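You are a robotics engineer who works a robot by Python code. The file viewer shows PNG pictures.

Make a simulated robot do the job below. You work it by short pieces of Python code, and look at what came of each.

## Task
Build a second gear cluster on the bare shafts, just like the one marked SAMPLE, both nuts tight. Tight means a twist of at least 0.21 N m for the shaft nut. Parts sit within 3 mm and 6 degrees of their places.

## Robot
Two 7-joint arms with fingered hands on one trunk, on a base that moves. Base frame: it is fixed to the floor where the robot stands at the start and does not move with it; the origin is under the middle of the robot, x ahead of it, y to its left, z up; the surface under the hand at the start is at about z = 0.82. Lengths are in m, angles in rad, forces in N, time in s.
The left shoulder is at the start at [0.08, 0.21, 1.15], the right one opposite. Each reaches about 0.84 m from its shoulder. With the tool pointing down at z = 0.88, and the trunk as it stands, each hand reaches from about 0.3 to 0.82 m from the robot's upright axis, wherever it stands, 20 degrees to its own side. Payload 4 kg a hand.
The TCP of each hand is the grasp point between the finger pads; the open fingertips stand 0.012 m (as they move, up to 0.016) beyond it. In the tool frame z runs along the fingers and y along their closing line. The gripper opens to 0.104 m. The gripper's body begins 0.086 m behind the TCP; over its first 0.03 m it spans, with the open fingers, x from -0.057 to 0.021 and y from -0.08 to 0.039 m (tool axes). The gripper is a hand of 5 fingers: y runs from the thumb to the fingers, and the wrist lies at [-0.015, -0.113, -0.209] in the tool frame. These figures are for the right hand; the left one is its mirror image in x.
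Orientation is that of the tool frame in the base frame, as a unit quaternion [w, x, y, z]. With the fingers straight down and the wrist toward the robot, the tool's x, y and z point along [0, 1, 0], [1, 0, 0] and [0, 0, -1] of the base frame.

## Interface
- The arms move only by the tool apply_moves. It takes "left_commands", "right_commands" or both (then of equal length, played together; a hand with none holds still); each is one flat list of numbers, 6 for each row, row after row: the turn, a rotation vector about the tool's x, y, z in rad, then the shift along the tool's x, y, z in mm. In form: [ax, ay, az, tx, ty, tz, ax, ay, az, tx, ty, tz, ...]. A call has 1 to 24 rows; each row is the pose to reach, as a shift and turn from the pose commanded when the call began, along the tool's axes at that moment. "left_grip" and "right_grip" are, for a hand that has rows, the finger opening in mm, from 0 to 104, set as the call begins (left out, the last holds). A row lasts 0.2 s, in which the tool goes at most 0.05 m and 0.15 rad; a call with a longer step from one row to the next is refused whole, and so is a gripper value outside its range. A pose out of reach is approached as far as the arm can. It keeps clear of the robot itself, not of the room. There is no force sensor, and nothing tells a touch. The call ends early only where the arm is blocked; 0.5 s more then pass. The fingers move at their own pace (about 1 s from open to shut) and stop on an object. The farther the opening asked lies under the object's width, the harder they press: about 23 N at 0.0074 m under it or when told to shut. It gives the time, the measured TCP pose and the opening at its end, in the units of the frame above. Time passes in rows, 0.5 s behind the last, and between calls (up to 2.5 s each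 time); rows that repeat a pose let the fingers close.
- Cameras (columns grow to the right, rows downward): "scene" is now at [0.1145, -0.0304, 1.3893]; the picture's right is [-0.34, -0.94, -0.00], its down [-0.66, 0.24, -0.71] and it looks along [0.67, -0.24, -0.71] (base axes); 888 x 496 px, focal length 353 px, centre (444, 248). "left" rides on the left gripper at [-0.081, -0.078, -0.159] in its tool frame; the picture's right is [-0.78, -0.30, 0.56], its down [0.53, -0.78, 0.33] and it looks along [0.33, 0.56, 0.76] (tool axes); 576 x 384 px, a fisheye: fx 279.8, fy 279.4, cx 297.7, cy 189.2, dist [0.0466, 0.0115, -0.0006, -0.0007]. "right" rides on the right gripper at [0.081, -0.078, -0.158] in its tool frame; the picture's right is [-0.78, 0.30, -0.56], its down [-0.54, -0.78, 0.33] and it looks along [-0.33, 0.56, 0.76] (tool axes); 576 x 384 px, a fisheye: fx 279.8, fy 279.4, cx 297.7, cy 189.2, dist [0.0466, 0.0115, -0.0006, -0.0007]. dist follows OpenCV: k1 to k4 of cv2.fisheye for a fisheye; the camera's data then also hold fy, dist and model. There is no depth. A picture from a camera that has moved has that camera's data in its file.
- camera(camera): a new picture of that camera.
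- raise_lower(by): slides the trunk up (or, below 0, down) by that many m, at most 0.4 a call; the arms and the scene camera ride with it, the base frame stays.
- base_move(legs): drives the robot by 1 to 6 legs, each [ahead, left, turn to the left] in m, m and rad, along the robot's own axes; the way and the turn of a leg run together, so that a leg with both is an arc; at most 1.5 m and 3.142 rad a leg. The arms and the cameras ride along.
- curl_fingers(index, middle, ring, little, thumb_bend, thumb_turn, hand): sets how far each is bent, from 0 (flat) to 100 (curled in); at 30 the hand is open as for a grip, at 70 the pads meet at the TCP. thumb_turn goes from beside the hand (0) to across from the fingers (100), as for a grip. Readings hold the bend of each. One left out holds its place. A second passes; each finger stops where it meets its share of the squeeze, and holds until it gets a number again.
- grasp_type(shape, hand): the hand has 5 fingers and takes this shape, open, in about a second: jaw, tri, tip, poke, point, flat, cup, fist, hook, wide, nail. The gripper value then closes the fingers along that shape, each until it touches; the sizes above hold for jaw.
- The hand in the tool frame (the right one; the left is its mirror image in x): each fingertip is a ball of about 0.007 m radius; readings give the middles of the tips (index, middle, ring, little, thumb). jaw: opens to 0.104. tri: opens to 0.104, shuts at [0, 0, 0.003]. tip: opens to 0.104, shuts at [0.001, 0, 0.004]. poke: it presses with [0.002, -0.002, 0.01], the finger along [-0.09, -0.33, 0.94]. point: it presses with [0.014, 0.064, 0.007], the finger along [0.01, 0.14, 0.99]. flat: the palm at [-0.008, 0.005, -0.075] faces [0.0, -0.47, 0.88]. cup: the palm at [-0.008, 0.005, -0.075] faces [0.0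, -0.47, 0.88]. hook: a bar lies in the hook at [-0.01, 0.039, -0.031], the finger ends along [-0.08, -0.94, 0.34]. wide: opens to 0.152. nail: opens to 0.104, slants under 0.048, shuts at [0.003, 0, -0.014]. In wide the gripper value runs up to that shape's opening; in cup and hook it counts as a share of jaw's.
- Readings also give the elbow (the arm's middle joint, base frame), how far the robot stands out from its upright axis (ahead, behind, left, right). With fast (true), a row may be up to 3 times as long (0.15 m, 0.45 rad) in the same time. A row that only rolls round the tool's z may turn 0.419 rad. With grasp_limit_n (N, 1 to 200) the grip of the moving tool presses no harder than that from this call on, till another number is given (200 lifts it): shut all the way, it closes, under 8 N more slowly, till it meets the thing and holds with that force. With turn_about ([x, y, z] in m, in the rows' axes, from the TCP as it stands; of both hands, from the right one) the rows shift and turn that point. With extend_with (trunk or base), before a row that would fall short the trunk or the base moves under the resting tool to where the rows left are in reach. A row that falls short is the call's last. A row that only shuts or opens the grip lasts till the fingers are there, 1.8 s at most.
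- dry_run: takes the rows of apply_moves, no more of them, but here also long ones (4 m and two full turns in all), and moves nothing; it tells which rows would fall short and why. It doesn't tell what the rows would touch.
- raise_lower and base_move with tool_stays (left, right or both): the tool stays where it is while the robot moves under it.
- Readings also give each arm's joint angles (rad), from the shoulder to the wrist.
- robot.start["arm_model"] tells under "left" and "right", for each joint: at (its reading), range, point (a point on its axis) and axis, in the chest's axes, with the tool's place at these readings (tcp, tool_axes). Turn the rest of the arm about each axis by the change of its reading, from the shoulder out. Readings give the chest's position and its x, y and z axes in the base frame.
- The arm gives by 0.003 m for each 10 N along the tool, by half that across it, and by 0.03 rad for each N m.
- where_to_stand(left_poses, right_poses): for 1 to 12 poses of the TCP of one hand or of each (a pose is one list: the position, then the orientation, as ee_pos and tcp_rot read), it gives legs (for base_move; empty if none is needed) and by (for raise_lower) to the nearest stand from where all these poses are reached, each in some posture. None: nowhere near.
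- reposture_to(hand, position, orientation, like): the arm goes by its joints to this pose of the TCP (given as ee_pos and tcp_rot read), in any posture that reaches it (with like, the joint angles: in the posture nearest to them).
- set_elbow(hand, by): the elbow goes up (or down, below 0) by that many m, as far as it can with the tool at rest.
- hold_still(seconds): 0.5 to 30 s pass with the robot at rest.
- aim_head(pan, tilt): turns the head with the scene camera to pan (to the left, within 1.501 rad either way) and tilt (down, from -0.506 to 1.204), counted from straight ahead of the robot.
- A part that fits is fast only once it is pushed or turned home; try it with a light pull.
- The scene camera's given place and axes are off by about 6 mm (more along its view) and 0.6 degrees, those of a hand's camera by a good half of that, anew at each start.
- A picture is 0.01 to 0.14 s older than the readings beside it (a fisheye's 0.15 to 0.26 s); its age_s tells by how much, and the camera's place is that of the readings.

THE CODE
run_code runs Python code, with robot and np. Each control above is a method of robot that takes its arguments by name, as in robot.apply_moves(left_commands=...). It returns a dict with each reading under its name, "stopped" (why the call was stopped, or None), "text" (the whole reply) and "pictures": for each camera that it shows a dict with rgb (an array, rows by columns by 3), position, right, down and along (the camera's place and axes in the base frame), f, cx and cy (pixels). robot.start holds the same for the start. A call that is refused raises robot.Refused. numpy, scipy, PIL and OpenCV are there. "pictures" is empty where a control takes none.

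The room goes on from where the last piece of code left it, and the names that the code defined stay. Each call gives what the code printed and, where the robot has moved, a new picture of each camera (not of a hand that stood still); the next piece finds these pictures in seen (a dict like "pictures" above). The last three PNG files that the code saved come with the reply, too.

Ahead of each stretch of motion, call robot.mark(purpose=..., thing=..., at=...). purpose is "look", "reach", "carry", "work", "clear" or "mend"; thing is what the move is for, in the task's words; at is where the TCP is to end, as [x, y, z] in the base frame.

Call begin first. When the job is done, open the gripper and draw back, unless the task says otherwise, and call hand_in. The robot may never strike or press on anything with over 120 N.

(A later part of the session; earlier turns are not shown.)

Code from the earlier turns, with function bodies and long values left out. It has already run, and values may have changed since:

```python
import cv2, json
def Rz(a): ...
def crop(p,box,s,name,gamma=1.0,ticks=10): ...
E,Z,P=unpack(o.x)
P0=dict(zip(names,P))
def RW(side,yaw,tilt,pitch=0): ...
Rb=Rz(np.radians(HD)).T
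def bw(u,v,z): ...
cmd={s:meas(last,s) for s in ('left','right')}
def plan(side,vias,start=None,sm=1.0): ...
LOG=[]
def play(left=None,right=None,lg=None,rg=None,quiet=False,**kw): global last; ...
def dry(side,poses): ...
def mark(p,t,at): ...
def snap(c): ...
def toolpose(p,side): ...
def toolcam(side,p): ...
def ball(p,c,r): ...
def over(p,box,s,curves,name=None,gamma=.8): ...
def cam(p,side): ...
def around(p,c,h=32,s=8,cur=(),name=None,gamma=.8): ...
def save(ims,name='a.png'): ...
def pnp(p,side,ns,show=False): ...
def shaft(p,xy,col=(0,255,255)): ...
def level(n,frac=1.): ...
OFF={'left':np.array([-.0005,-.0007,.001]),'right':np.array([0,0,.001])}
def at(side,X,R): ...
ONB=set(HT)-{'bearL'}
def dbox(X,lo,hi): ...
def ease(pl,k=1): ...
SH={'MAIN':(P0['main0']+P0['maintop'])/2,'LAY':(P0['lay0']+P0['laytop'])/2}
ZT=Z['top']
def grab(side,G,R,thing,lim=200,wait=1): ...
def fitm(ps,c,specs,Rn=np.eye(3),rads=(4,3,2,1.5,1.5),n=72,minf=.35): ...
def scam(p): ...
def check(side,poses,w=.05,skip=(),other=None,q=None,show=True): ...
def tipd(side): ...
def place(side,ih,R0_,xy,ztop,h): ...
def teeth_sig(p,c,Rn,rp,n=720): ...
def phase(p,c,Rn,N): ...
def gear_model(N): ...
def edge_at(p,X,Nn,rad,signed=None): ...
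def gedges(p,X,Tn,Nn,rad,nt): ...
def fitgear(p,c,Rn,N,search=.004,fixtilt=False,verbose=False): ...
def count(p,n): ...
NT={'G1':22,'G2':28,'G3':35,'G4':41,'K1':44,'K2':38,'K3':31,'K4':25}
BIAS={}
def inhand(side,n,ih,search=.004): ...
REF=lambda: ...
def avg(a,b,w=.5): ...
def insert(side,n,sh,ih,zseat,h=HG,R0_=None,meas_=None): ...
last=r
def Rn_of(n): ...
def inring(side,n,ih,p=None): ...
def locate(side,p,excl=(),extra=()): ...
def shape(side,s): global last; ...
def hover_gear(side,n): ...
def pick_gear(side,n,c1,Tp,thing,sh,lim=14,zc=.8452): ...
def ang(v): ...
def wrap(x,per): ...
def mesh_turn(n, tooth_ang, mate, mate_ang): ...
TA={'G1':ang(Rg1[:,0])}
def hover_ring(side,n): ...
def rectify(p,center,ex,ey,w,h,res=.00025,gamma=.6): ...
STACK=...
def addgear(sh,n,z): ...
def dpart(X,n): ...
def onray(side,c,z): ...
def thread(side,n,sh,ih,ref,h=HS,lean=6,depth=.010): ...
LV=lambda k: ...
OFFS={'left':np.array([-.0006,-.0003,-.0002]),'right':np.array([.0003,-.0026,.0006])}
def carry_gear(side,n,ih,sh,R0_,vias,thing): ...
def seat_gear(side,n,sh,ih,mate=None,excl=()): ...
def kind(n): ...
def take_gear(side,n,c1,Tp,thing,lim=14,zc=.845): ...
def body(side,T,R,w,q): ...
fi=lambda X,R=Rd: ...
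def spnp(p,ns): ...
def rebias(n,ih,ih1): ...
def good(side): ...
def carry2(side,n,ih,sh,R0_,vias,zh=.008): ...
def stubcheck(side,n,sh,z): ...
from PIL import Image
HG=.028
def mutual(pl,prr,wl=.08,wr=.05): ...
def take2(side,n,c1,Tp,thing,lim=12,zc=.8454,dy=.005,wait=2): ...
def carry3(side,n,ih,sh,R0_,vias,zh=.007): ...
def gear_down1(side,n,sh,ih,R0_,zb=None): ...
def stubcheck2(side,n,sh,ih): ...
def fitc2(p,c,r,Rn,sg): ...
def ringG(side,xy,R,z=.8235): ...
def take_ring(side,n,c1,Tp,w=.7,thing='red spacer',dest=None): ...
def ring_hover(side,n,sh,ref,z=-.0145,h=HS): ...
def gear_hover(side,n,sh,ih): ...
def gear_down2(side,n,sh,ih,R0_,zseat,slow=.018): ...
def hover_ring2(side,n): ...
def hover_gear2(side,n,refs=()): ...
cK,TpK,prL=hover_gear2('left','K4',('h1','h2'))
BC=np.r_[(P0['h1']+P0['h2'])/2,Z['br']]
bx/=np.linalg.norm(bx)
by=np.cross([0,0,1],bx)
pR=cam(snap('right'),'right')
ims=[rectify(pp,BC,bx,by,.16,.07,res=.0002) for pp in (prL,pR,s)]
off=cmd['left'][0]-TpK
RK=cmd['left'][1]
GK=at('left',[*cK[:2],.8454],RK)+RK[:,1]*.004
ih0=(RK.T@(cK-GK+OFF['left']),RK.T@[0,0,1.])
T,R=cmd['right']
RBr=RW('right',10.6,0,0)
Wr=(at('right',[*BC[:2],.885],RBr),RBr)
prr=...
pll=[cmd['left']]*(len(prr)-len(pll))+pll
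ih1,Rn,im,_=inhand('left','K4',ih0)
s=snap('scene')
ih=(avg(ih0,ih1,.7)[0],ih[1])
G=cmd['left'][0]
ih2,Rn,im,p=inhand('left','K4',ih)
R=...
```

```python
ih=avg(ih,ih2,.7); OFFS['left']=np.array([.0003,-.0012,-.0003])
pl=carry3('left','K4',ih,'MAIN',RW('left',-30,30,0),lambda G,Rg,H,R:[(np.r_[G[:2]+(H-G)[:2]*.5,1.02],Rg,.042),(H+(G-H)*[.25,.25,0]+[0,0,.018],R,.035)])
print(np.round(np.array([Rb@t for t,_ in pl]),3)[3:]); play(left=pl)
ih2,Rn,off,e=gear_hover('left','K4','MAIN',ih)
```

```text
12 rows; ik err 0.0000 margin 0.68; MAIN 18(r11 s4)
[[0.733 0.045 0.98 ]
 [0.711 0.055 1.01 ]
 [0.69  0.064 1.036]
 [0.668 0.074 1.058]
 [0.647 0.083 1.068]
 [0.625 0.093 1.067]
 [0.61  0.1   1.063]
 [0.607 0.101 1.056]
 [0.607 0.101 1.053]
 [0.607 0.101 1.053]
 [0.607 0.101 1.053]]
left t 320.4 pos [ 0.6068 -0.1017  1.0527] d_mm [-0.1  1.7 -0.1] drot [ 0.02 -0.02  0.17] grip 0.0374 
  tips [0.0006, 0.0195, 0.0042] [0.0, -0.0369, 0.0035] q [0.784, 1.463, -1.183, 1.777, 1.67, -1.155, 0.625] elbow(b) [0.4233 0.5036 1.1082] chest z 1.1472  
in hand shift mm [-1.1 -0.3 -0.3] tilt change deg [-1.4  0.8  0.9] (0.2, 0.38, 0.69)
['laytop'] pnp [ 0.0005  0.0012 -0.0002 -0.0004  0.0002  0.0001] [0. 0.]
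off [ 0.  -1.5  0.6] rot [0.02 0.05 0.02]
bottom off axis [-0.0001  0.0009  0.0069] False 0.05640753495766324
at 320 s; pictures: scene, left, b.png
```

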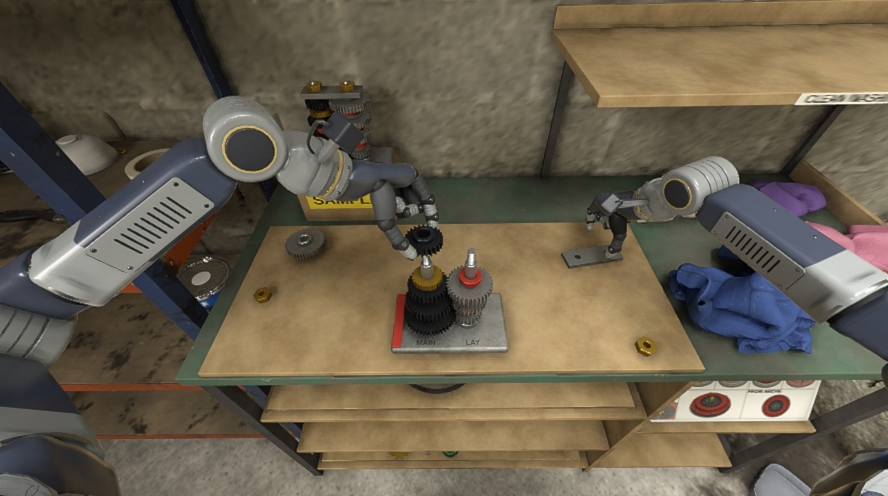

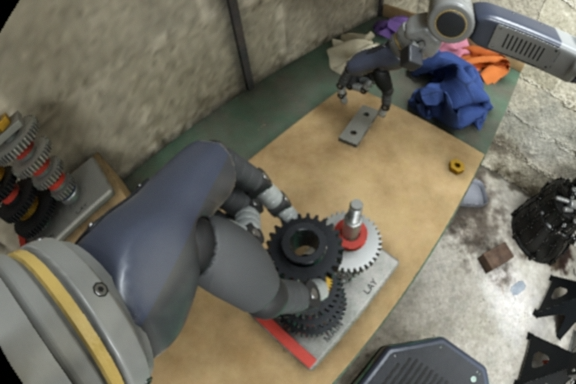

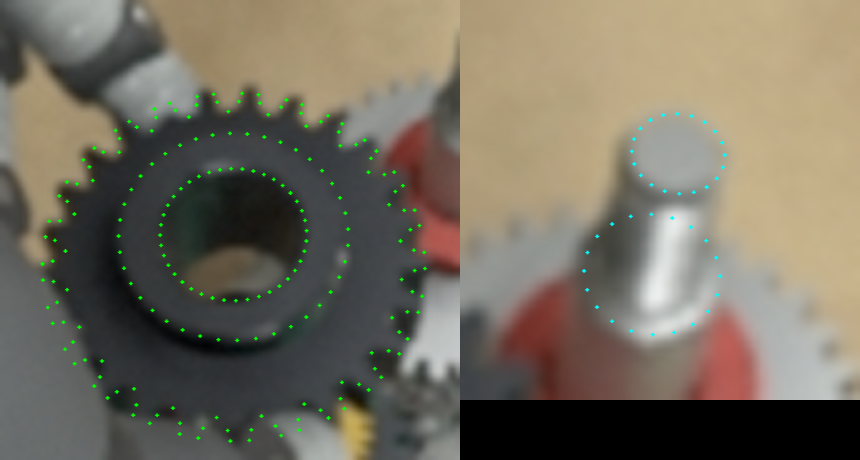

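```python
OFF['left']=np.array([.0004,-.0015,.0002]); ih=avg(ih,ih2,.8); R0_=cmd['left'][1]; R0_=level(R0_@ih[1])@R0_
gear_down1('left','K4','MAIN',ih,R0_)
d,ih2,Rn=stubcheck2('left','K4','MAIN',ih)
```

```text
left t 321.6 pos [ 0.6082 -0.1021  1.0223] d_mm [0.7 1.6 0.6] drot [0.07 0.02 0.07] grip 0.0374 
  tips [0.0006, 0.0195, 0.0042] [0.0, -0.0369, 0.0035] q [0.813, 1.368, -1.257, 1.798, 1.614, -1.087, 0.581] elbow(b) [0.4131 0.5075 1.0842] chest z 1.1508  
in hand shift mm [-0.3 -0.2 -0.1] tilt change deg [-0.4 -0.1  0.3] (0.21, 0.33, 0.75)
gear top - stub top [-0.8  0.9  5.9] stub vs expected [ 0.3 -0.5 -0. ] axis [-0.4 -0.2] 0.09
at 322 s; pictures: scene, left, a.png
```

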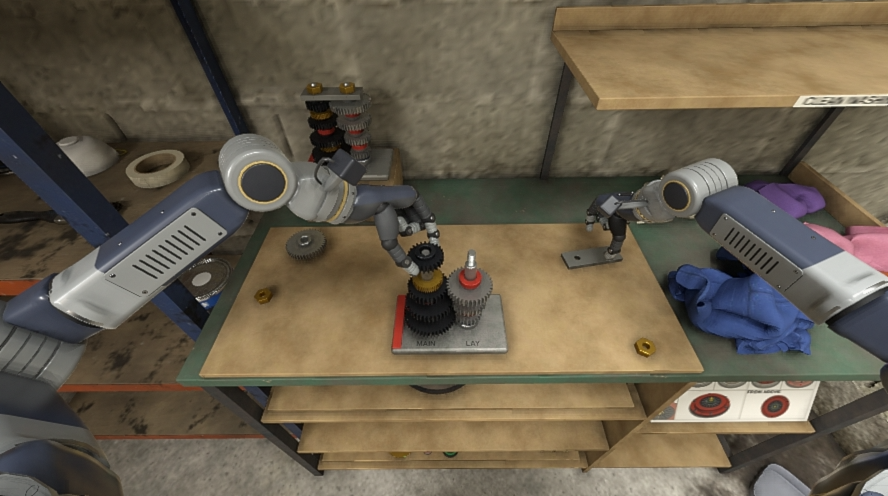

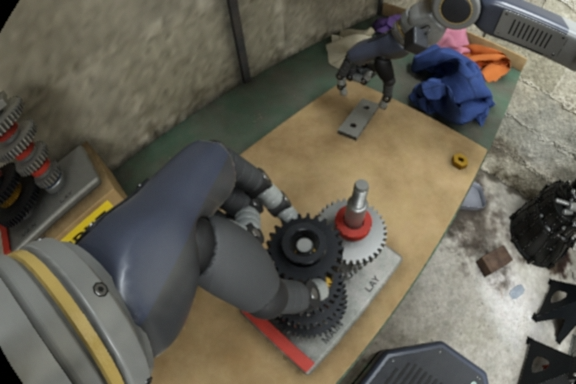

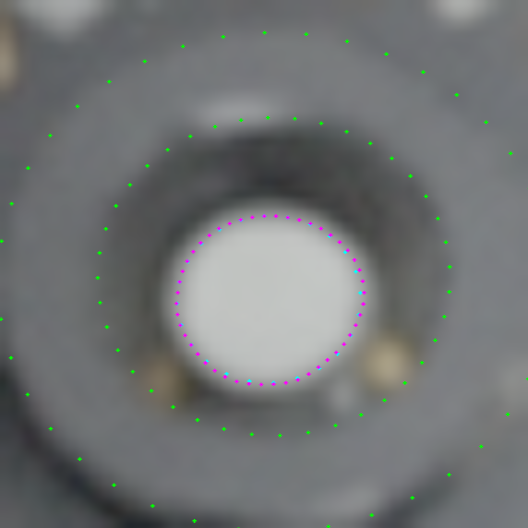

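```python
OFF['left']=OFF['left']+[.0003,-.0005,0]; ih=avg(ih,ih2,.5); R0_=level(R0_@ih[1])@R0_
ok=gear_down2('left','K4','MAIN',ih,R0_,LV(4)+.0003,slow=.008); print(ok)
s=snap('scene'); crop(s,(380,220,540,360),5,'b.png',gamma=.7);
print(Rb@np.r_[P0['G4'],0])
for tilt in (20,30):
  for yaw in (10,0,-10,-20,-30,-45):
    R=RW('left',yaw,tilt,0); G=at('left',[*P0['G4'],.8455],R)+R[:,1]*.006
    print(tilt,yaw,end=' '); check('left',[(G,R),(G+[0,0,.04],R)],.104,skip=('G4',))
```

```text
left t 322.7 pos [ 0.6082 -0.1033  1.0108] d_mm [ 0.3  0.9 -0.7] drot [ 0.19 -0.16  0.21] grip 0.0375 
  tips [0.0006, 0.0195, 0.0042] [0.0, -0.0369, 0.0035] q [0.815, 1.346, -1.276, 1.798, 1.595, -1.075, 0.572] elbow(b) [0.4099 0.5035 1.0764] chest z 1.1508  
in hand shift mm [ 0.1 -0.4 -0.5] tilt change deg [-0.7 -0.1  0.5] (0.27, 0.34, 0.67)
left t 324.0 pos [ 0.6071 -0.1036  0.9913] d_mm [-0.8  0.6 -0.1] drot [ 0.18 -0.32 -0.02] grip 0.0375 
  tips [0.0006, 0.0195, 0.0042] [0.0, -0.0369, 0.0035] q [0.826, 1.299, -1.312, 1.803, 1.555, -1.051, 0.552] elbow(b) [0.4082 0.5011 1.0662] chest z 1.1508  
in hand shift mm [-0.8 -0.1 -1.8] tilt change deg [ 0.7  2.2 -0.4] (0.22, 0.27, 0.53)
True
[0.7991 0.3825 0.    ]
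20 10 2 rows; ik err 0.0000 margin 0.89; sample 12(r0 s1)
20 0 2 rows; ik err 0.0000 margin 0.89; sample 10(r0 s1)
20 -10 2 rows; ik err 0.0000 margin 0.77; sample 10(r0 s1), rack 21(r0 s18)
20 -20 2 rows; ik err 0.0000 margin 0.58; rack 8(r0 s18), sample 12(r0 s1)
20 -30 2 rows; ik err 0.0000 margin 0.32; rack -3(r0 s18), sample 16(r0 s1)
20 -45 2 rows; ik err 0.0242 margin 0.27; rack -11(r0 s18), sample 8(r0 s15)
30 10 2 rows; ik err 0.0000 margin 0.93; sample 12(r0 s1)
30 0 2 rows; ik err 0.0000 margin 0.80; rack 6(r0 s18), sample 10(r0 s1)
30 -10 2 rows; ik err 0.0000 margin 0.59; rack -10(r0 s18), sample 9(r0 s1)
30 -20 2 rows; ik err 0.0000 margin 0.28; rack -23(r0 s18), sample 11(r0 s1)
30 -30 2 rows; ik err 0.0163 margin 0.18; rack -31(r0 s18), sample 15(r0 s1)
30 -45 2 rows; ik err 0.0483 margin 0.23; rack -34(r0 s18), sample -0(r0 s15)
at 324 s; pictures: scene, left, a.png, b.png
```

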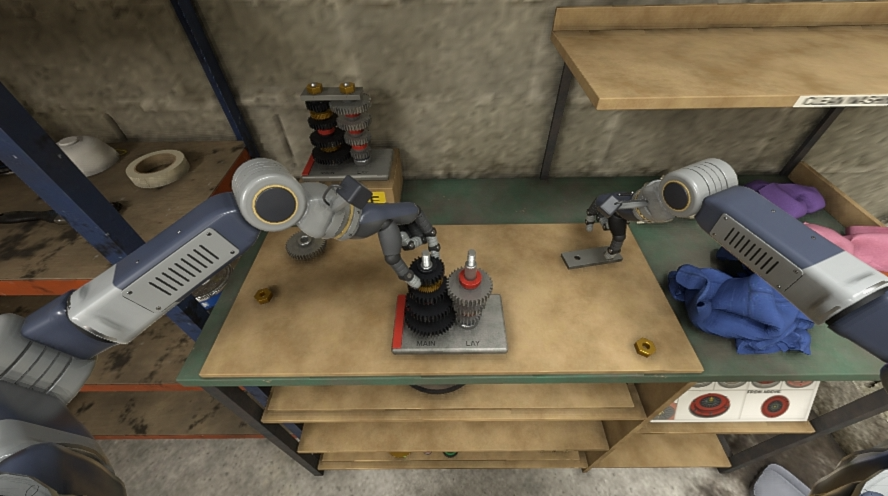

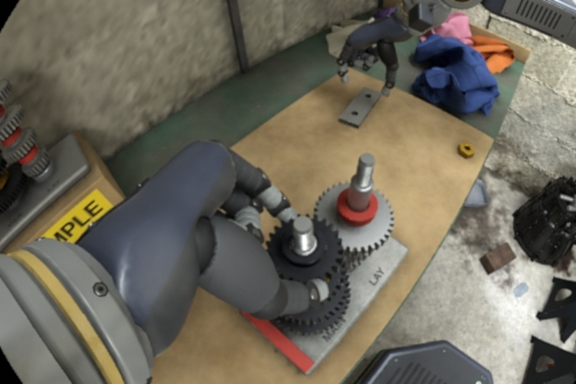

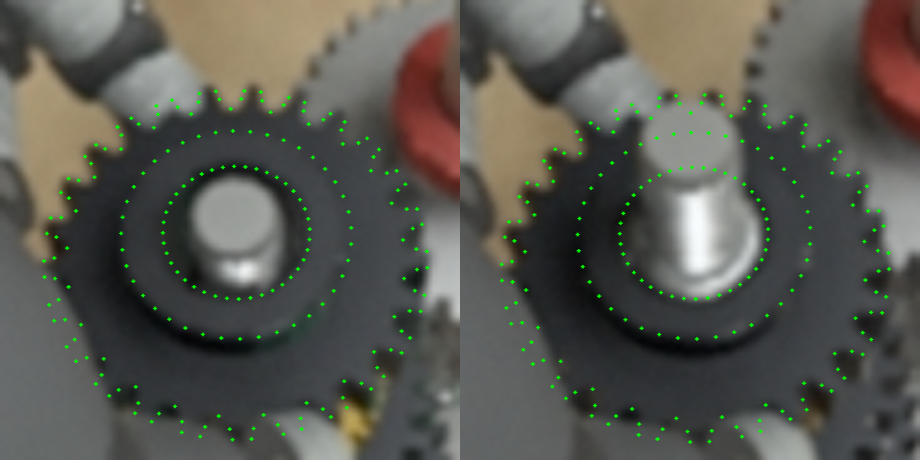

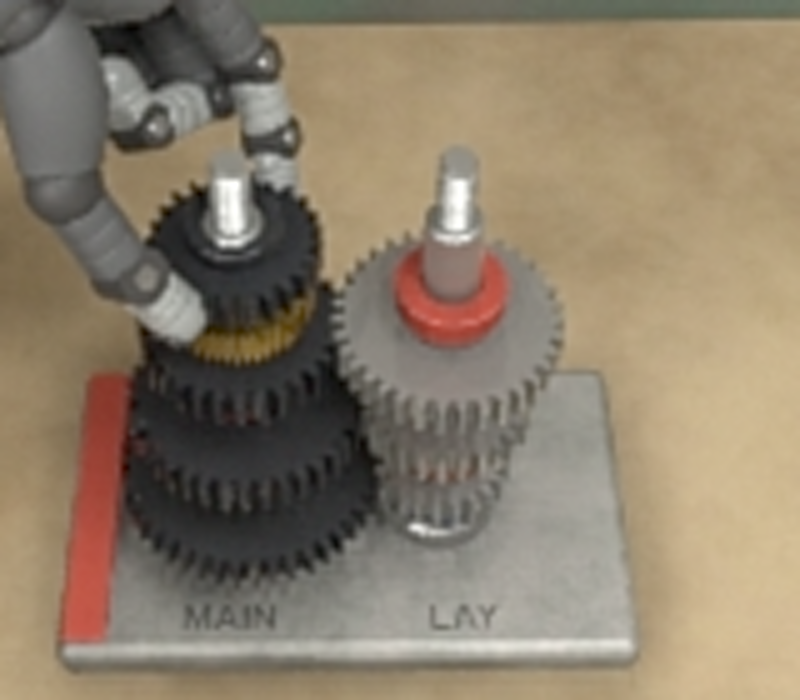

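```python
addgear('MAIN','K4',LV(4))
for tilt in (0,10,20):
  for yaw in (-10,-25,-40,-55):
    R=RW('left',yaw,tilt,0); G=at('left',[*SH['LAY'],LV(4)+.0155],R)+R[:,1]*.006
    print(tilt,yaw,end=' '); check('left',[(G,R),(G+[0,0,.06],R)],.104)
for tilt in (10,):
  for yaw in (10,0,-10,-20,-30):
    R=RW('left',yaw,tilt,0); G=at('left',[*P0['G4'],.8455],R)+R[:,1]*.006
    print(tilt,yaw,end=' '); check('left',[(G,R),(G+[0,0,.04],R)],.104,skip=('G4',))
s=scam(snap('scene'))
a=rectify(s,bw(.83,.33,.83),bw(0,-1,0),bw(1,0,0),.3,.24,res=.0004)
for u_ in (.80,.85,.87,.89,.91): cv2.line(a,(0,int((.95-u_)/.0004)),(30,int((.95-u_)/.0004)),(0,255,0),1); cv2.putText(a,str(u_),(32,int((.95-u_)/.0004)),0,.4,(0,255,0))
Image.fromarray(a).save('a.png')
```

```text
0 -10 2 rows; ik err 0.0000 margin 0.34; LAY 1(r0 s8), MAIN 16(r0 s12)
0 -25 2 rows; ik err 0.0000 margin 0.38; LAY 1(r0 s8), MAIN 24(r0 s12)
0 -40 2 rows; ik err 0.0000 margin 0.43; LAY 1(r0 s8), MAINstack 15(r0 s4)
0 -55 2 rows; ik err 0.0000 margin 0.50; LAY 1(r0 s8), MAINstack 1(r0 s4), MAIN 19(r0 s5)
10 -10 2 rows; ik err 0.0000 margin 0.42; MAIN 6(r0 s12), LAY 6(r0 s8), MAINstack 25(r0 s12)
10 -25 2 rows; ik err 0.0000 margin 0.46; LAY 6(r0 s8), MAIN 18(r0 s12)
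10 -40 2 rows; ik err 0.0000 margin 0.51; LAY 6(r0 s8), MAINstack 15(r0 s4), MAIN 24(r0 s6)
10 -55 2 rows; ik err 0.0000 margin 0.56; MAINstack 1(r0 s4), LAY 6(r0 s8), MAIN 14(r0 s6)
20 -10 2 rows; ik err 0.0000 margin 0.51; MAIN 1(r0 s12), LAY 12(r0 s8), MAINstack 15(r0 s12)
20 -25 2 rows; ik err 0.0000 margin 0.55; LAY 12(r0 s8), MAIN 17(r0 s12), MAINstack 20(r0 s12)
20 -40 2 rows; ik err 0.0000 margin 0.60; LAY 12(r0 s8), MAINstack 14(r0 s5), MAIN 14(r0 s6)
20 -55 2 rows; ik err 0.0000 margin 0.63; MAINstack 1(r0 s4), MAIN 6(r0 s6), LAY 12(r0 s8)
10 10 2 rows; ik err 0.0000 margin 0.83; sample 11(r0 s1)
10 0 2 rows; ik err 0.0000 margin 0.84; sample 10(r0 s1)
10 -10 2 rows; ik err 0.0000 margin 0.85; sample 10(r0 s1)
10 -20 2 rows; ik err 0.0000 margin 0.78; sample 13(r0 s1)
10 -30 2 rows; ik err 0.0000 margin 0.63; sample 18(r0 s1)
at 324 s; pictures: a.png
```

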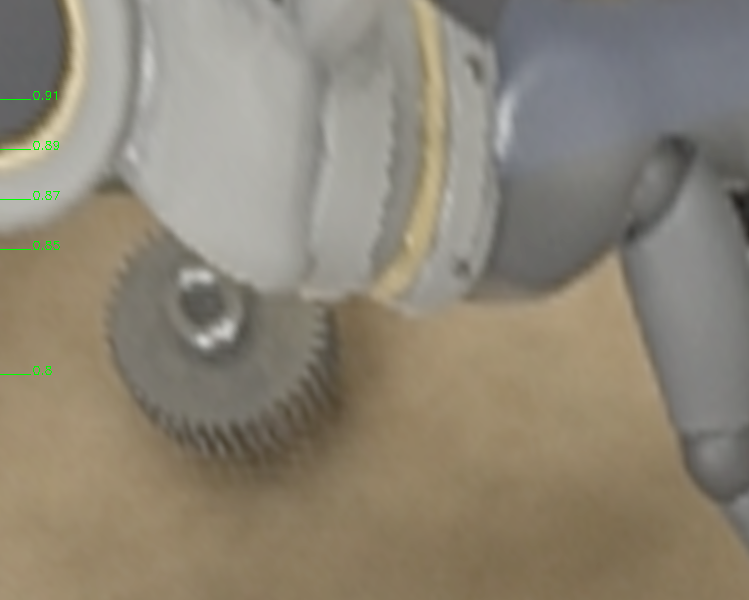

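```python
T,R=cmd['left']; OFF['left']=np.array([0,-.001,.0003])
R4=RW('left',-6,18,0); G4p=at('left',[*P0['G4'],.8455],R4)+R4[:,1]*.006
away=-np.cross(R[:,1],[0,0,1.]); away/=np.linalg.norm(away); print(Rb@away)
pll=[cmd['left']]*2+plan('left',[(T+away*.045+[0,0,.01],R,.028),(G4p+bw(-.03,-.03,.09),R4,.044),(G4p+[0,0,.046],R4,.026),(G4p+[0,0,.034],R4,.008)],sm=1.5)
check('left',pll,.104)
mark('reach','fourth steel gear',G4p)
play(left=ease(pll,2),lg=104)
cG,TpG,prL=hover_gear2('left','G4')
s=snap('scene'); crop(s,(380,220,540,360),5,'b.png',gamma=.7);
```

```text
[0.4997 0.8662 0.    ]
16 rows; ik err 0.0000 margin 0.78; sample 9(r14 s1), MAINstack 13(r0 s8), MAIN 19(r0 s8), G4 21(r15 s4)
left t 333.1 pos [0.8884 0.0977 0.8826] d_mm [0.9 0.6 0.1] drot [ 0.01  0.11 -0.3 ] grip 0.0926 
  tips [0.0002, 0.0583, 0.0021] [0.0001, -0.0582, 0.0006] q [0.845, 1.285, -1.307, 0.944, 1.532, -0.977, -0.054] elbow(b) [0.4036 0.5088 1.061 ] chest z 1.1506  
off [-0.9 -0.9  0.5]
G4 off map mm [-0.4 -0.8  0. ] bias [-0.1  0.1 -0.6] [-0.9  1.4] (0.13, 0.41, 0.75)
at 334 s; pictures: scene, left, a.png, b.png
```

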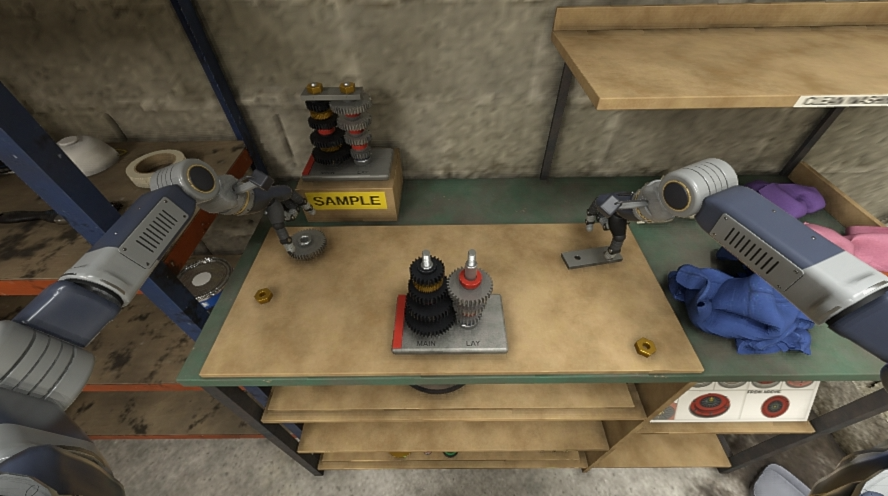

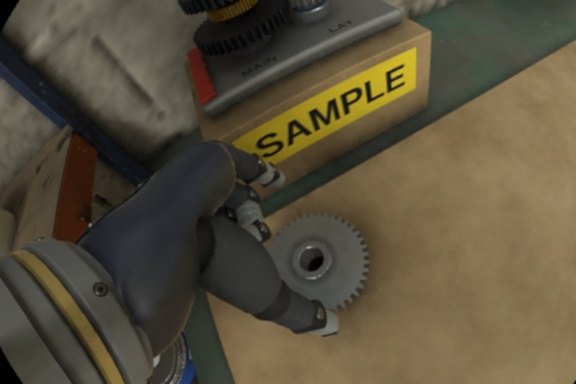

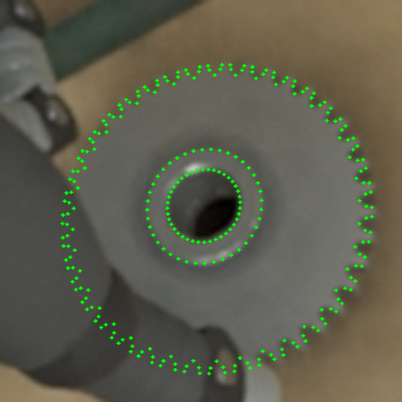

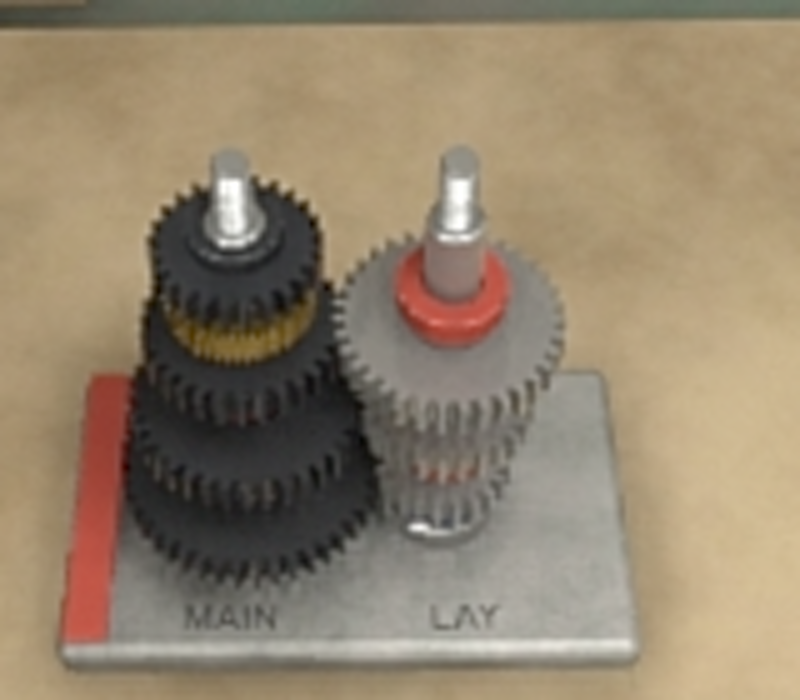

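```python
print(last['left_bend'],last['left_fingertips'],last['left_grip_width'])
for r_ in LOG:
    if r_['left_shape']=='tip' and r_['left_fingertips'][0][1]>.04 and r_['t']<200: print(r_['t'],r_['left_ee_pos'],r_['left_grip_width'],r_['left_fingertips'][0],r_['left_fingertips'][4],r_['left_bend'])
pR=snap('right'); Image.fromarray(pR['rgb']).resize((1152,768)).save('b.png')
p=snap('left'); tc=toolcam('left',p); ft=np.array(last['left_fingertips'])
over(tc,(200,130,400,360),4,[(tc,ball(tc,ft[0],.007)),(tc,ball(tc,ft[4],.007))],'a.png');
```

```text
[30.0, 93.0, 95.0, 96.0, 35.0, 97.0] [[0.0002, 0.0583, 0.0021], [0.0082, -0.0031, -0.0473], [0.0247, -0.0072, -0.0555], [0.0364, -0.0091, -0.0624], [0.0001, -0.0582, 0.0006]] 0.0926
8.6 [0.7504, 0.0567, 1.0301] 0.1041 [-0.0002, 0.0579, 0.0016] [-0.0007, -0.0608, 0.0026] [30.0, 93.0, 95.0, 96.0, 30.0, 97.0]
35.5 [0.6335, 0.0323, 0.8809] 0.0916 [0.0001, 0.0583, 0.0022] [0.0007, -0.0606, 0.0014] [31.0, 93.0, 95.0, 96.0, 34.0, 97.0]
42.2 [0.6336, 0.0325, 0.8809] 0.0916 [0.0001, 0.0583, 0.0022] [0.0007, -0.0606, 0.0014] [31.0, 93.0, 95.0, 96.0, 34.0, 97.0]
45.4 [0.6336, 0.0325, 0.8809] 0.0916 [0.0001, 0.0583, 0.0022] [0.0007, -0.0606, 0.0014] [31.0, 93.0, 95.0, 96.0, 34.0, 97.0]
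47.5 [0.6336, 0.0324, 0.8809] 0.0916 [0.0001, 0.0583, 0.0022] [0.0007, -0.0606, 0.0014] [31.0, 93.0, 95.0, 96.0, 34.0, 97.0]
51.2 [0.6345, 0.0347, 0.8791] 0.0916 [0.0001, 0.0583, 0.0022] [0.0007, -0.0606, 0.0014] [31.0, 93.0, 95.0, 96.0, 34.0, 97.0]
55.1 [0.6344, 0.0346, 0.8791] 0.0916 [0.0001, 0.0583, 0.0022] [0.0007, -0.0606, 0.0014] [31.0, 93.0, 95.0, 96.0, 34.0, 97.0]
58.2 [0.6344, 0.0345, 0.8791] 0.0916 [0.0001, 0.0583, 0.0022] [0.0007, -0.0606, 0.0014] [31.0, 93.0, 95.0, 96.0, 34.0, 97.0]
59.7 [0.6344, 0.0345, 0.8791] 0.0916 [0.0001, 0.0583, 0.0022] [0.0007, -0.0606, 0.0014] [31.0, 93.0, 95.0, 96.0, 34.0, 97.0]
61.4 [0.6344, 0.0345, 0.8791] 0.0916 [0.0001, 0.0583, 0.0022] [0.0007, -0.0606, 0.0014] [31.0, 93.0, 95.0, 96.0, 34.0, 97.0]
63.6 [0.6346, 0.035, 0.8791] 0.0916 [0.0001, 0.0583, 0.0022] [0.0007, -0.0606, 0.0014] [31.0, 93.0, 95.0, 96.0, 34.0, 97.0]
69.1 [0.6348, 0.0351, 0.8789] 0.0916 [0.0001, 0.0583, 0.0022] [0.0007, -0.0606, 0.0014] [31.0, 93.0, 95.0, 96.0, 34.0, 97.0]
71.9 [0.6345, 0.0348, 0.879] 0.0916 [0.0001, 0.0583, 0.0022] [0.0007, -0.0606, 0.0014] [31.0, 93.0, 95.0, 96.0, 34.0, 97.0]
73.6 [0.6344, 0.0346, 0.8791] 0.0916 [0.0001, 0.0583, 0.0022] [0.0007, -0.0606, 0.0014] [31.0, 93.0, 95.0, 96.0, 34.0, 97.0]
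77.2 [0.6347, 0.0351, 0.879] 0.0916 [0.0001, 0.0583, 0.0022] [0.0007, -0.0606, 0.0014] [31.0, 93.0, 95.0, 96.0, 34.0, 97.0]
80.4 [0.6347, 0.0351, 0.879] 0.0916 [0.0001, 0.0583, 0.0022] [0.0007, -0.0606, 0.0014] [31.0, 93.0, 95.0, 96.0, 34.0, 97.0]
82.1 [0.6347, 0.0351, 0.879] 0.0916 [0.0001, 0.0583, 0.0022] [0.0007, -0.0606, 0.0014] [31.0, 93.0, 95.0, 96.0, 34.0, 97.0]
83.4 [0.6347, 0.035, 0.879] 0.0916 [0.0001, 0.0583, 0.0022] [0.0007, -0.0606, 0.0014] [31.0, 93.0, 95.0, 96.0, 34.0, 97.0]
88.6 [0.6344, 0.0345, 0.8791] 0.0916 [0.0001, 0.0583, 0.0022] [0.0007, -0.0606, 0.0014] [31.0, 93.0, 95.0, 96.0, 34.0, 97.0]
94.3 [0.6344, 0.0345, 0.8791] 0.0916 [0.0001, 0.0583, 0.0022] [0.0007, -0.0606, 0.0014] [31.0, 93.0, 95.0, 96.0, 34.0, 97.0]
96.4 [0.6345, 0.0346, 0.879] 0.0916 [0.0001, 0.0583, 0.0022] [0.0007, -0.0606, 0.0014] [31.0, 93.0, 95.0, 96.0, 34.0, 97.0]
100.0 [0.6344, 0.0346, 0.8791] 0.0916 [0.0001, 0.0583, 0.0022] [0.0007, -0.0606, 0.0014] [31.0, 93.0, 95.0, 96.0, 34.0, 97.0]
103.0 [0.6338, 0.0332, 0.8798] 0.0916 [0.0001, 0.0583, 0.0022] [0.0007, -0.0606, 0.0014] [31.0, 93.0, 95.0, 96.0, 34.0, 97.0]
107.9 [0.6337, 0.0332, 0.8797] 0.0916 [0.0001, 0.0583, 0.0022] [0.0007, -0.0606, 0.0014] [31.0, 93.0, 95.0, 96.0, 34.0, 97.0]
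113.2 [0.6337, 0.0332, 0.8797] 0.0916 [0.0001, 0.0583, 0.0022] [0.0007, -0.0606, 0.0014] [31.0, 93.0, 95.0, 96.0, 34.0, 97.0]
115.7 [0.6337, 0.0333, 0.8797] 0.0916 [0.0001, 0.0583, 0.0022] [0.0007, -0.0606, 0.0014] [31.0, 93.0, 95.0, 96.0, 34.0, 97.0]
116.6 [0.6338, 0.0333, 0.8796] 0.0916 [0.0001, 0.0583, 0.0022] [0.0007, -0.0606, 0.0014] [31.0, 93.0, 95.0, 96.0, 34.0, 97.0]
119.9 [0.6338, 0.0331, 0.8797] 0.0916 [0.0001, 0.0583, 0.0022] [0.0007, -0.0606, 0.0014] [31.0, 93.0, 95.0, 96.0, 34.0, 97.0]
126.1 [0.6339, 0.0348, 0.8806] 0.0916 [0.0001, 0.0583, 0.0022] [0.0007, -0.0606, 0.0014] [31.0, 93.0, 95.0, 96.0, 34.0, 97.0]
131.6 [0.634, 0.0347, 0.8804] 0.0916 [0.0001, 0.0583, 0.0022] [0.0007, -0.0606, 0.0014] [31.0, 93.0, 95.0, 96.0, 34.0, 97.0]
135.0 [0.6341, 0.0328, 0.8809] 0.0916 [0.0001, 0.0583, 0.0022] [0.0007, -0.0606, 0.0014] [31.0, 93.0, 95.0, 96.0, 34.0, 97.0]
136.1 [0.6332, 0.0336, 0.8476] 0.0916 [0.0001, 0.0583, 0.0022] [0.0007, -0.0606, 0.0014] [31.0, 93.0, 95.0, 96.0, 34.0, 97.0]
137.6 [0.6328, 0.0331, 0.8474] 0.0795 [-0.0003, 0.0452, 0.0033] [-0.0004, -0.0481, 0.0028] [41.0, 98.0, 99.0, 100.0, 38.0, 99.0]
139.5 [0.6338, 0.0329, 0.884] 0.0793 [0.002, 0.045, 0.0041] [0.0004, -0.0481, 0.0026] [41.0, 100.0, 100.0, 100.0, 38.0, 99.0]
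142.1 [0.601, -0.0977, 1.0521] 0.0792 [0.002, 0.045, 0.0041] [0.0004, -0.0481, 0.0026] [41.0, 100.0, 100.0, 100.0, 38.0, 99.0]
144.3 [0.6018, -0.0971, 1.0093] 0.0792 [0.002, 0.045, 0.0041] [0.0003, -0.0474, 0.0027] [41.0, 100.0, 100.0, 100.0, 39.0, 99.0]
145.9 [0.6021, -0.0972, 0.8781] 0.0792 [0.0004, 0.045, 0.0043] [0.0003, -0.0474, 0.0027] [40.0, 100.0, 100.0, 100.0, 39.0, 99.0]
151.1 [0.5998, -0.0972, 0.8774] 0.0948 [0.0, 0.0561, 0.0023] [-0.0003, -0.0603, 0.0009] [31.0, 93.0, 95.0, 96.0, 35.0, 98.0]
153.5 [0.7585, -0.0027, 0.8672] 0.0957 [-0.0003, 0.0565, 0.0038] [-0.0003, -0.0603, 0.0009] [31.0, 93.0, 95.0, 96.0, 35.0, 98.0]
172.5 [0.6233, 0.0606, 1.069] 0.0956 [0.0001, 0.0516, 0.0047] [0.0, -0.0565, 0.0025] [34.0, 93.0, 95.0, 96.0, 33.0, 98.0]
173.6 [0.6233, 0.0603, 1.0685] 0.0956 [0.0006, 0.0518, 0.0041] [0.0, -0.0565, 0.0025] [34.0, 93.0, 95.0, 96.0, 33.0, 98.0]
175.7 [0.6233, 0.0602, 1.0685] 0.0956 [0.0006, 0.0518, 0.0041] [0.0, -0.0565, 0.0025] [34.0, 93.0, 95.0, 96.0, 33.0, 98.0]
178.7 [0.6236, 0.0606, 1.0687] 0.0956 [0.0006, 0.0518, 0.0041] [0.0, -0.0565, 0.0025] [34.0, 93.0, 95.0, 96.0, 33.0, 98.0]
180.2 [0.6235, 0.0595, 1.0687] 0.0956 [0.0006, 0.0518, 0.0041] [0.0, -0.0565, 0.0025] [34.0, 93.0, 95.0, 96.0, 33.0, 98.0]
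181.9 [0.6236, 0.0596, 1.0688] 0.0956 [0.0006, 0.0518, 0.0041] [0.0, -0.0565, 0.0025] [34.0, 93.0, 95.0, 96.0, 33.0, 98.0]
185.9 [0.6231, 0.0591, 1.0691] 0.0956 [0.0006, 0.0518, 0.0041] [0.0, -0.0565, 0.0025] [34.0, 93.0, 95.0, 96.0, 33.0, 98.0]
189.6 [0.6233, -0.3235, 0.8808] 0.0956 [0.0006, 0.0518, 0.0041] [0.0, -0.0565, 0.0025] [34.0, 93.0, 95.0, 96.0, 33.0, 98.0]
190.9 [0.6246, -0.3199, 0.8482] 0.0956 [0.0006, 0.0518, 0.0041] [0.0, -0.0565, 0.0025] [34.0, 93.0, 95.0, 96.0, 33.0, 98.0]
192.8 [0.6246, -0.3198, 0.8486] 0.0845 [-0.0004, 0.0408, 0.0067] [-0.0007, -0.0425, 0.0028] [40.0, 99.0, 100.0, 100.0, 42.0, 100.0]
199.1 [0.7234, -0.1506, 0.8982] 0.0926 [-0.0002, 0.0553, 0.0028] [0.0001, -0.0561, 0.0025] [34.0, 93.0, 95.0, 96.0, 33.0, 97.0]
at 336 s; pictures: b.png, a.png
```

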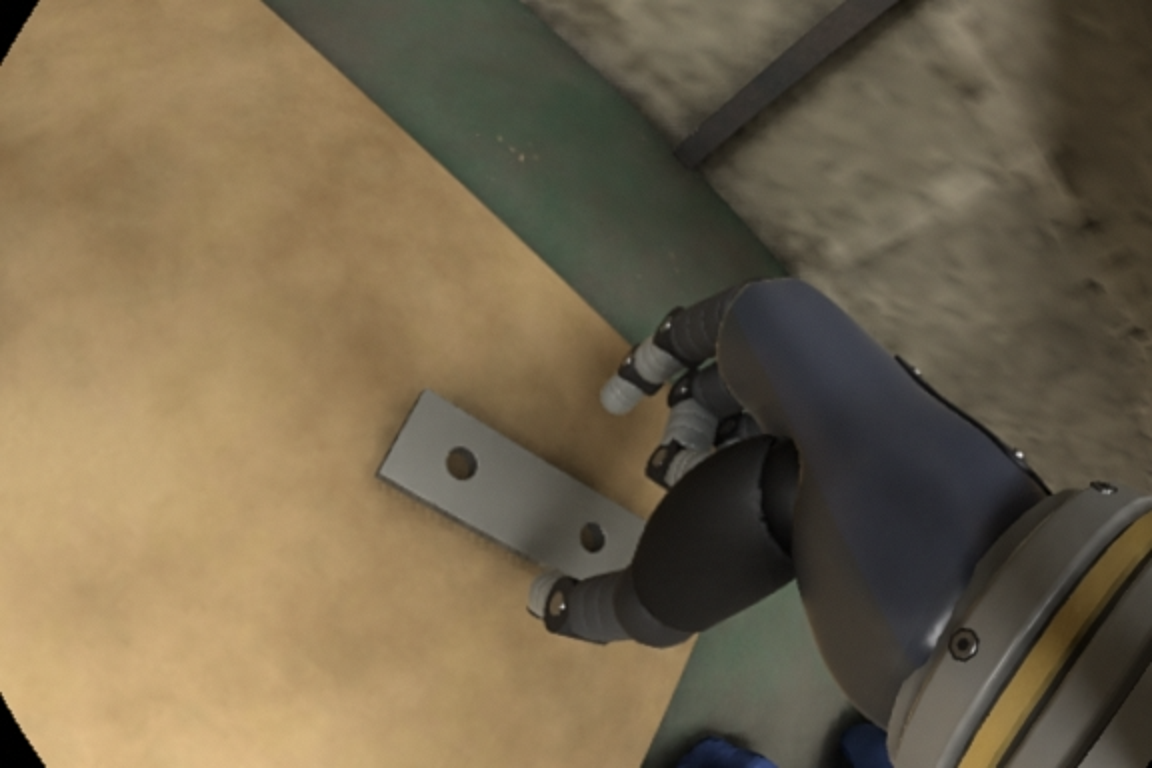

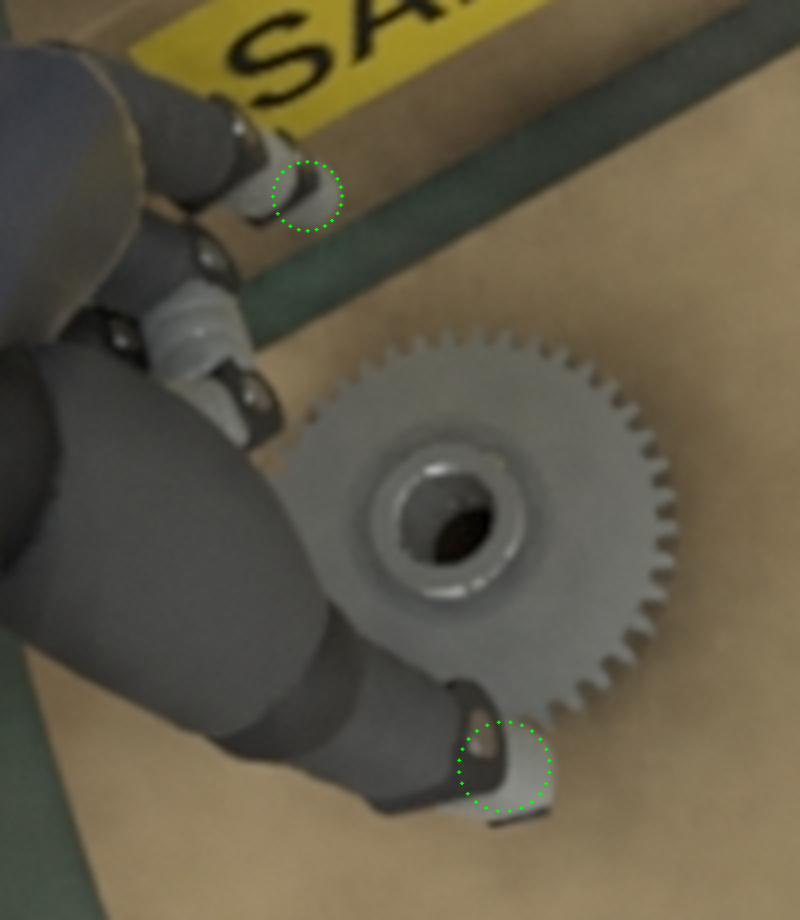

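```python
ih0,ih1=take2('left','G4',cG,TpG,'fourth steel gear',lim=13,dy=.005,zc=.8452)
```

```text
left t 337.1 pos [0.8867 0.0968 0.8472] d_mm [ 1.4 -0.1 -1.1] drot [ 0.01  0.11 -0.3 ] grip 0.0926 
  tips [0.0002, 0.0583, 0.0021] [0.0001, -0.0582, 0.0006] q [0.838, 1.216, -1.311, 0.916, 1.506, -0.93, -0.098] elbow(b) [0.3981 0.4993 1.0428] chest z 1.1506  
left t 339.2 pos [0.8864 0.0969 0.8475] d_mm [ 1.1  0.  -0.8] drot [ 0.01  0.11 -0.3 ] grip 0.0723 
  tips [-0.0006, 0.0363, 0.0042] [0.0002, -0.0502, 0.0029] q [0.838, 1.216, -1.311, 0.918, 1.506, -0.93, -0.098] elbow(b) [0.3981 0.4993 1.0428] chest z 1.1506  
tip distance 0.0865134671597434
good True want 0.08900000000000001
in hand shift mm [-0.1  0.8 -1.6] tilt change deg [-0.9  0.4  0.3] (0.17, 0.32, 0.7)
at 339 s; pictures: scene, left, a.png
```

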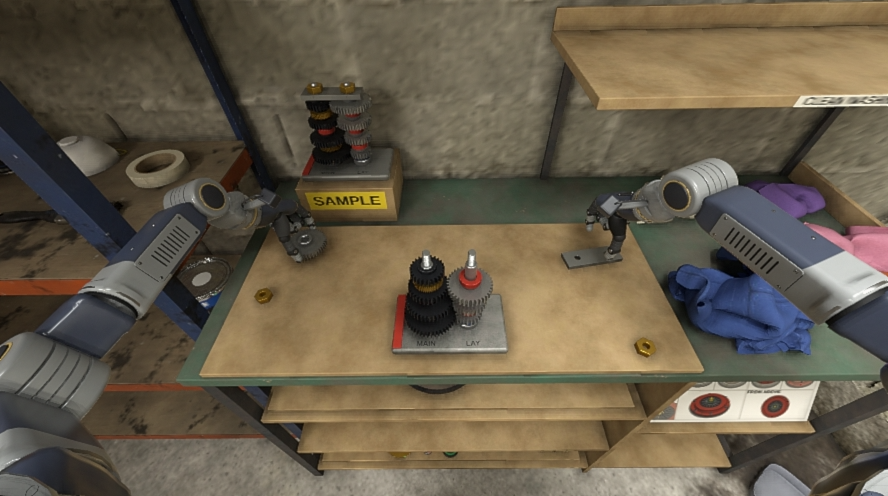

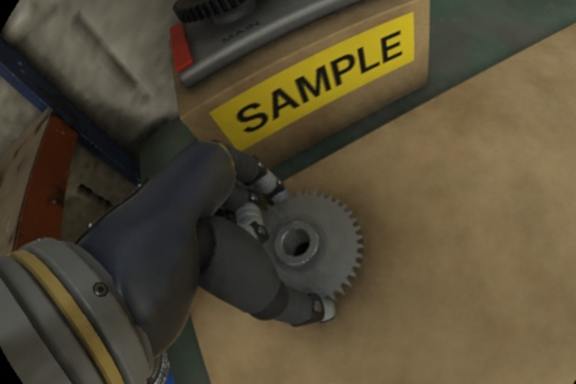

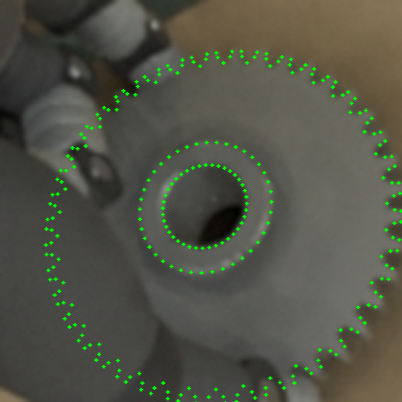

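```python
ih=rebias('G4',ih0,ih1); ih=(avg(ih0,ih1,.7)[0],ih[1]); ONB.discard('G4')
mark('carry','fourth steel gear',[*SH['LAY'],.99])
G=cmd['left'][0]
play(left=ease(plan('left',[(G+[0,0,.008],None,.008),(G+[0,0,.032],None,.014)])))
ih2,Rn,im,p=inhand('left','G4',ih); print(good('left'),tipd('left'))
s=scam(snap('scene'))
cK4,RnK,q,cur=fitgear(s,[*SH['MAIN'],LV(4)+HG],np.eye(3),25,search=.002,fixtilt=True); print(cK4,q,wrap(ang(RnK[:,0])-TA['K4'],2*np.pi/25)*25/2/np.pi)
save([im,around(s,cK4,25,10,cur,None,gamma=.5)])
```

```text
left t 340.5 pos [0.8862 0.0963 0.8799] d_mm [ 0.9 -0.6 -0.4] drot [ 0.01  0.11 -0.3 ] grip 0.0723 
  tips [-0.0006, 0.0363, 0.0042] [0.0007, -0.0503, 0.0036] q [0.855, 1.278, -1.312, 0.962, 1.525, -0.972, -0.045] elbow(b) [0.4011 0.5066 1.058 ] chest z 1.1491  
in hand shift mm [0.7 0.6 0.7] tilt change deg [-0.1 -0.3  0. ] (0.17, 0.25, 0.61)
True 0.08661183521898147
[ 0.596  -0.0987  1.0068] (0.19, 0.38, 0.74) -0.12150418321227748
at 341 s; pictures: scene, left, a.png
```

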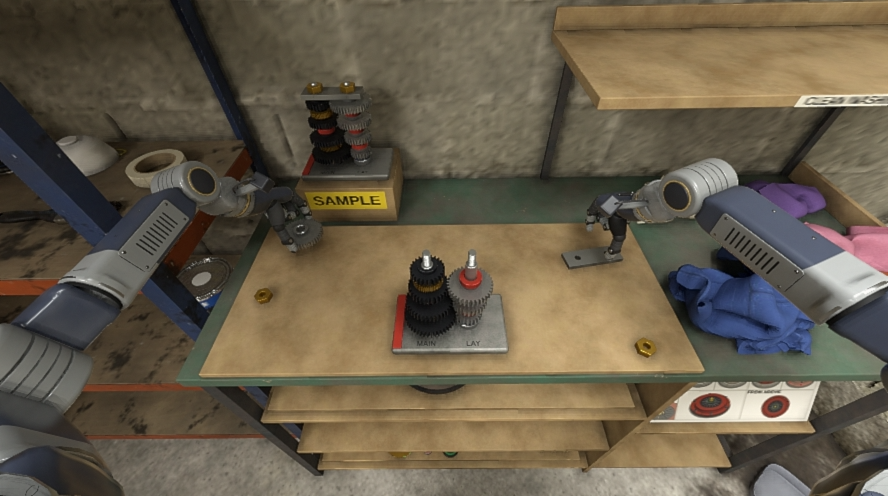

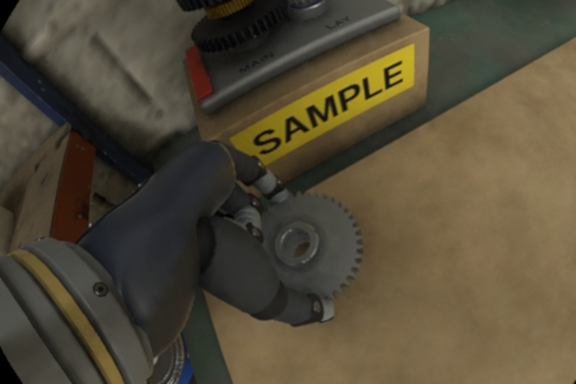

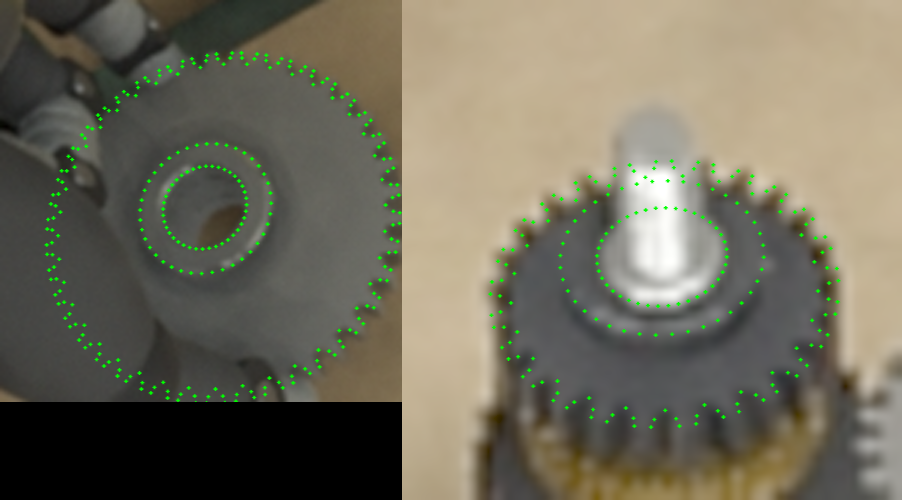

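```python
ih=avg(ih,ih2,.7); TA['K4']=TA['K4']-.04*2*np.pi/25
R0_=RW('left',-30,18,0); R0_=level(R0_@ih[1])@R0_
dt=mesh_turn('G4',ang(R0_@Rn[:,0]),'K4',TA['K4']); R0_=Rz(dt)@R0_; print(np.degrees(dt))
pl=carry3('left','G4',ih,'LAY',R0_,lambda G,Rg,H,R:[(np.r_[G[:2]+(H-G)[:2]*.45,1.04],RW('left',-18,18,0),.04),(H+(G-H)*[.3,.3,0]+[0,0,.02],R,.038),(H+(G-H)*[.06,.06,0]+[0,0,.019],R,.034)])
print(np.round(np.array([Rb@t for t,_ in pl]),3)); dry('left',pl)
```

```text
-1.6365569463795282
16 rows; ik err 0.0000 margin 0.52; 
[[0.8   0.372 0.889]
 [0.787 0.35  0.912]
 [0.773 0.325 0.938]
 [0.758 0.3   0.963]
 [0.744 0.275 0.988]
 [0.73  0.25  1.014]
 [0.715 0.225 1.036]
 [0.698 0.195 1.05 ]
 [0.681 0.165 1.061]
 [0.664 0.136 1.069]
 [0.647 0.107 1.071]
 [0.631 0.079 1.07 ]
 [0.616 0.053 1.068]
 [0.607 0.037 1.061]
 [0.605 0.034 1.054]
 [0.605 0.034 1.051]
 [0.605 0.034 1.051]
 [0.605 0.034 1.051]]
18 rows: every row is in reach
left fingertips at the last pose, as now bent (base frame): [[0.606, -0.196, 1.047], [0.602, -0.148, 1.104], [0.614, -0.135, 1.105], [0.624, -0.126, 1.107], [0.551, -0.127, 1.048]]
at 341 s; pictures: scene
```

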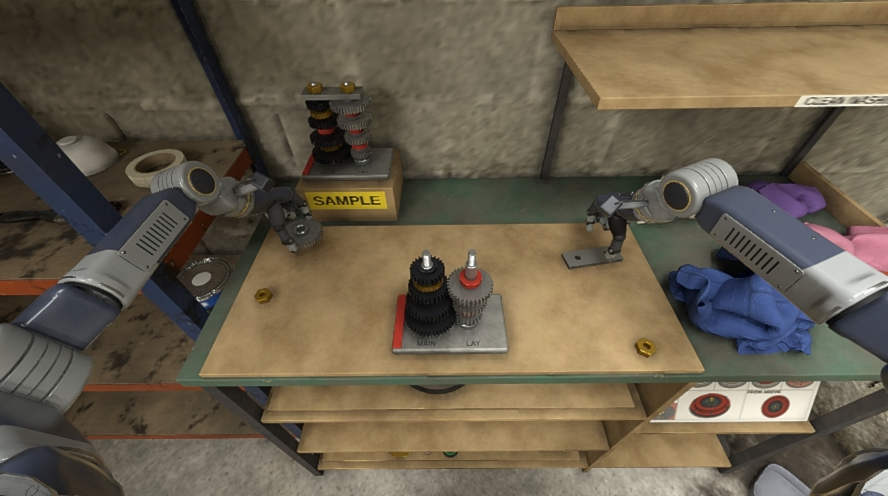

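```python
play(left=pl)
ih2,Rn,im,p=inhand('left','G4',ih); print(good('left'),tipd('left'))
pr=cam(p,'left'); Tp,Rp=toolpose(p,'left'); print('off',cmd['left'][0]-Tp,'bottom off axis',(Tp+Rp@(ih2[0]-ih2[1]*HG))-np.r_[SH['LAY'],ZT])
save([im,over(pr,(200,170,400,384),3,shaft(pr,SH['MAIN'])[:2]+shaft(pr,SH['LAY'])[:2],gamma=.6)])
```

```text
left t 345.0 pos [ 0.5826 -0.1676  1.0507] d_mm [-0.4 -1.4 -0.2] drot [-0.23  0.18 -0.22] grip 0.0722 
  tips [-0.0006, 0.0363, 0.0042] [0.0006, -0.0503, 0.0026] q [0.515, 1.667, -1.281, 1.742, 1.501, -1.162, 0.829] elbow(b) [0.4758 0.4428 1.172 ] chest z 1.1483  
in hand shift mm [0.3 0.2 0.7] tilt change deg [ 0.3  0.4 -0.1] (0.2, 0.26, 0.63)
True 0.08662309160957024
off [-0.0002  0.0001  0.001 ] bottom off axis [ 0.0003 -0.0013  0.005 ]
at 345 s; pictures: scene, left, a.png
```

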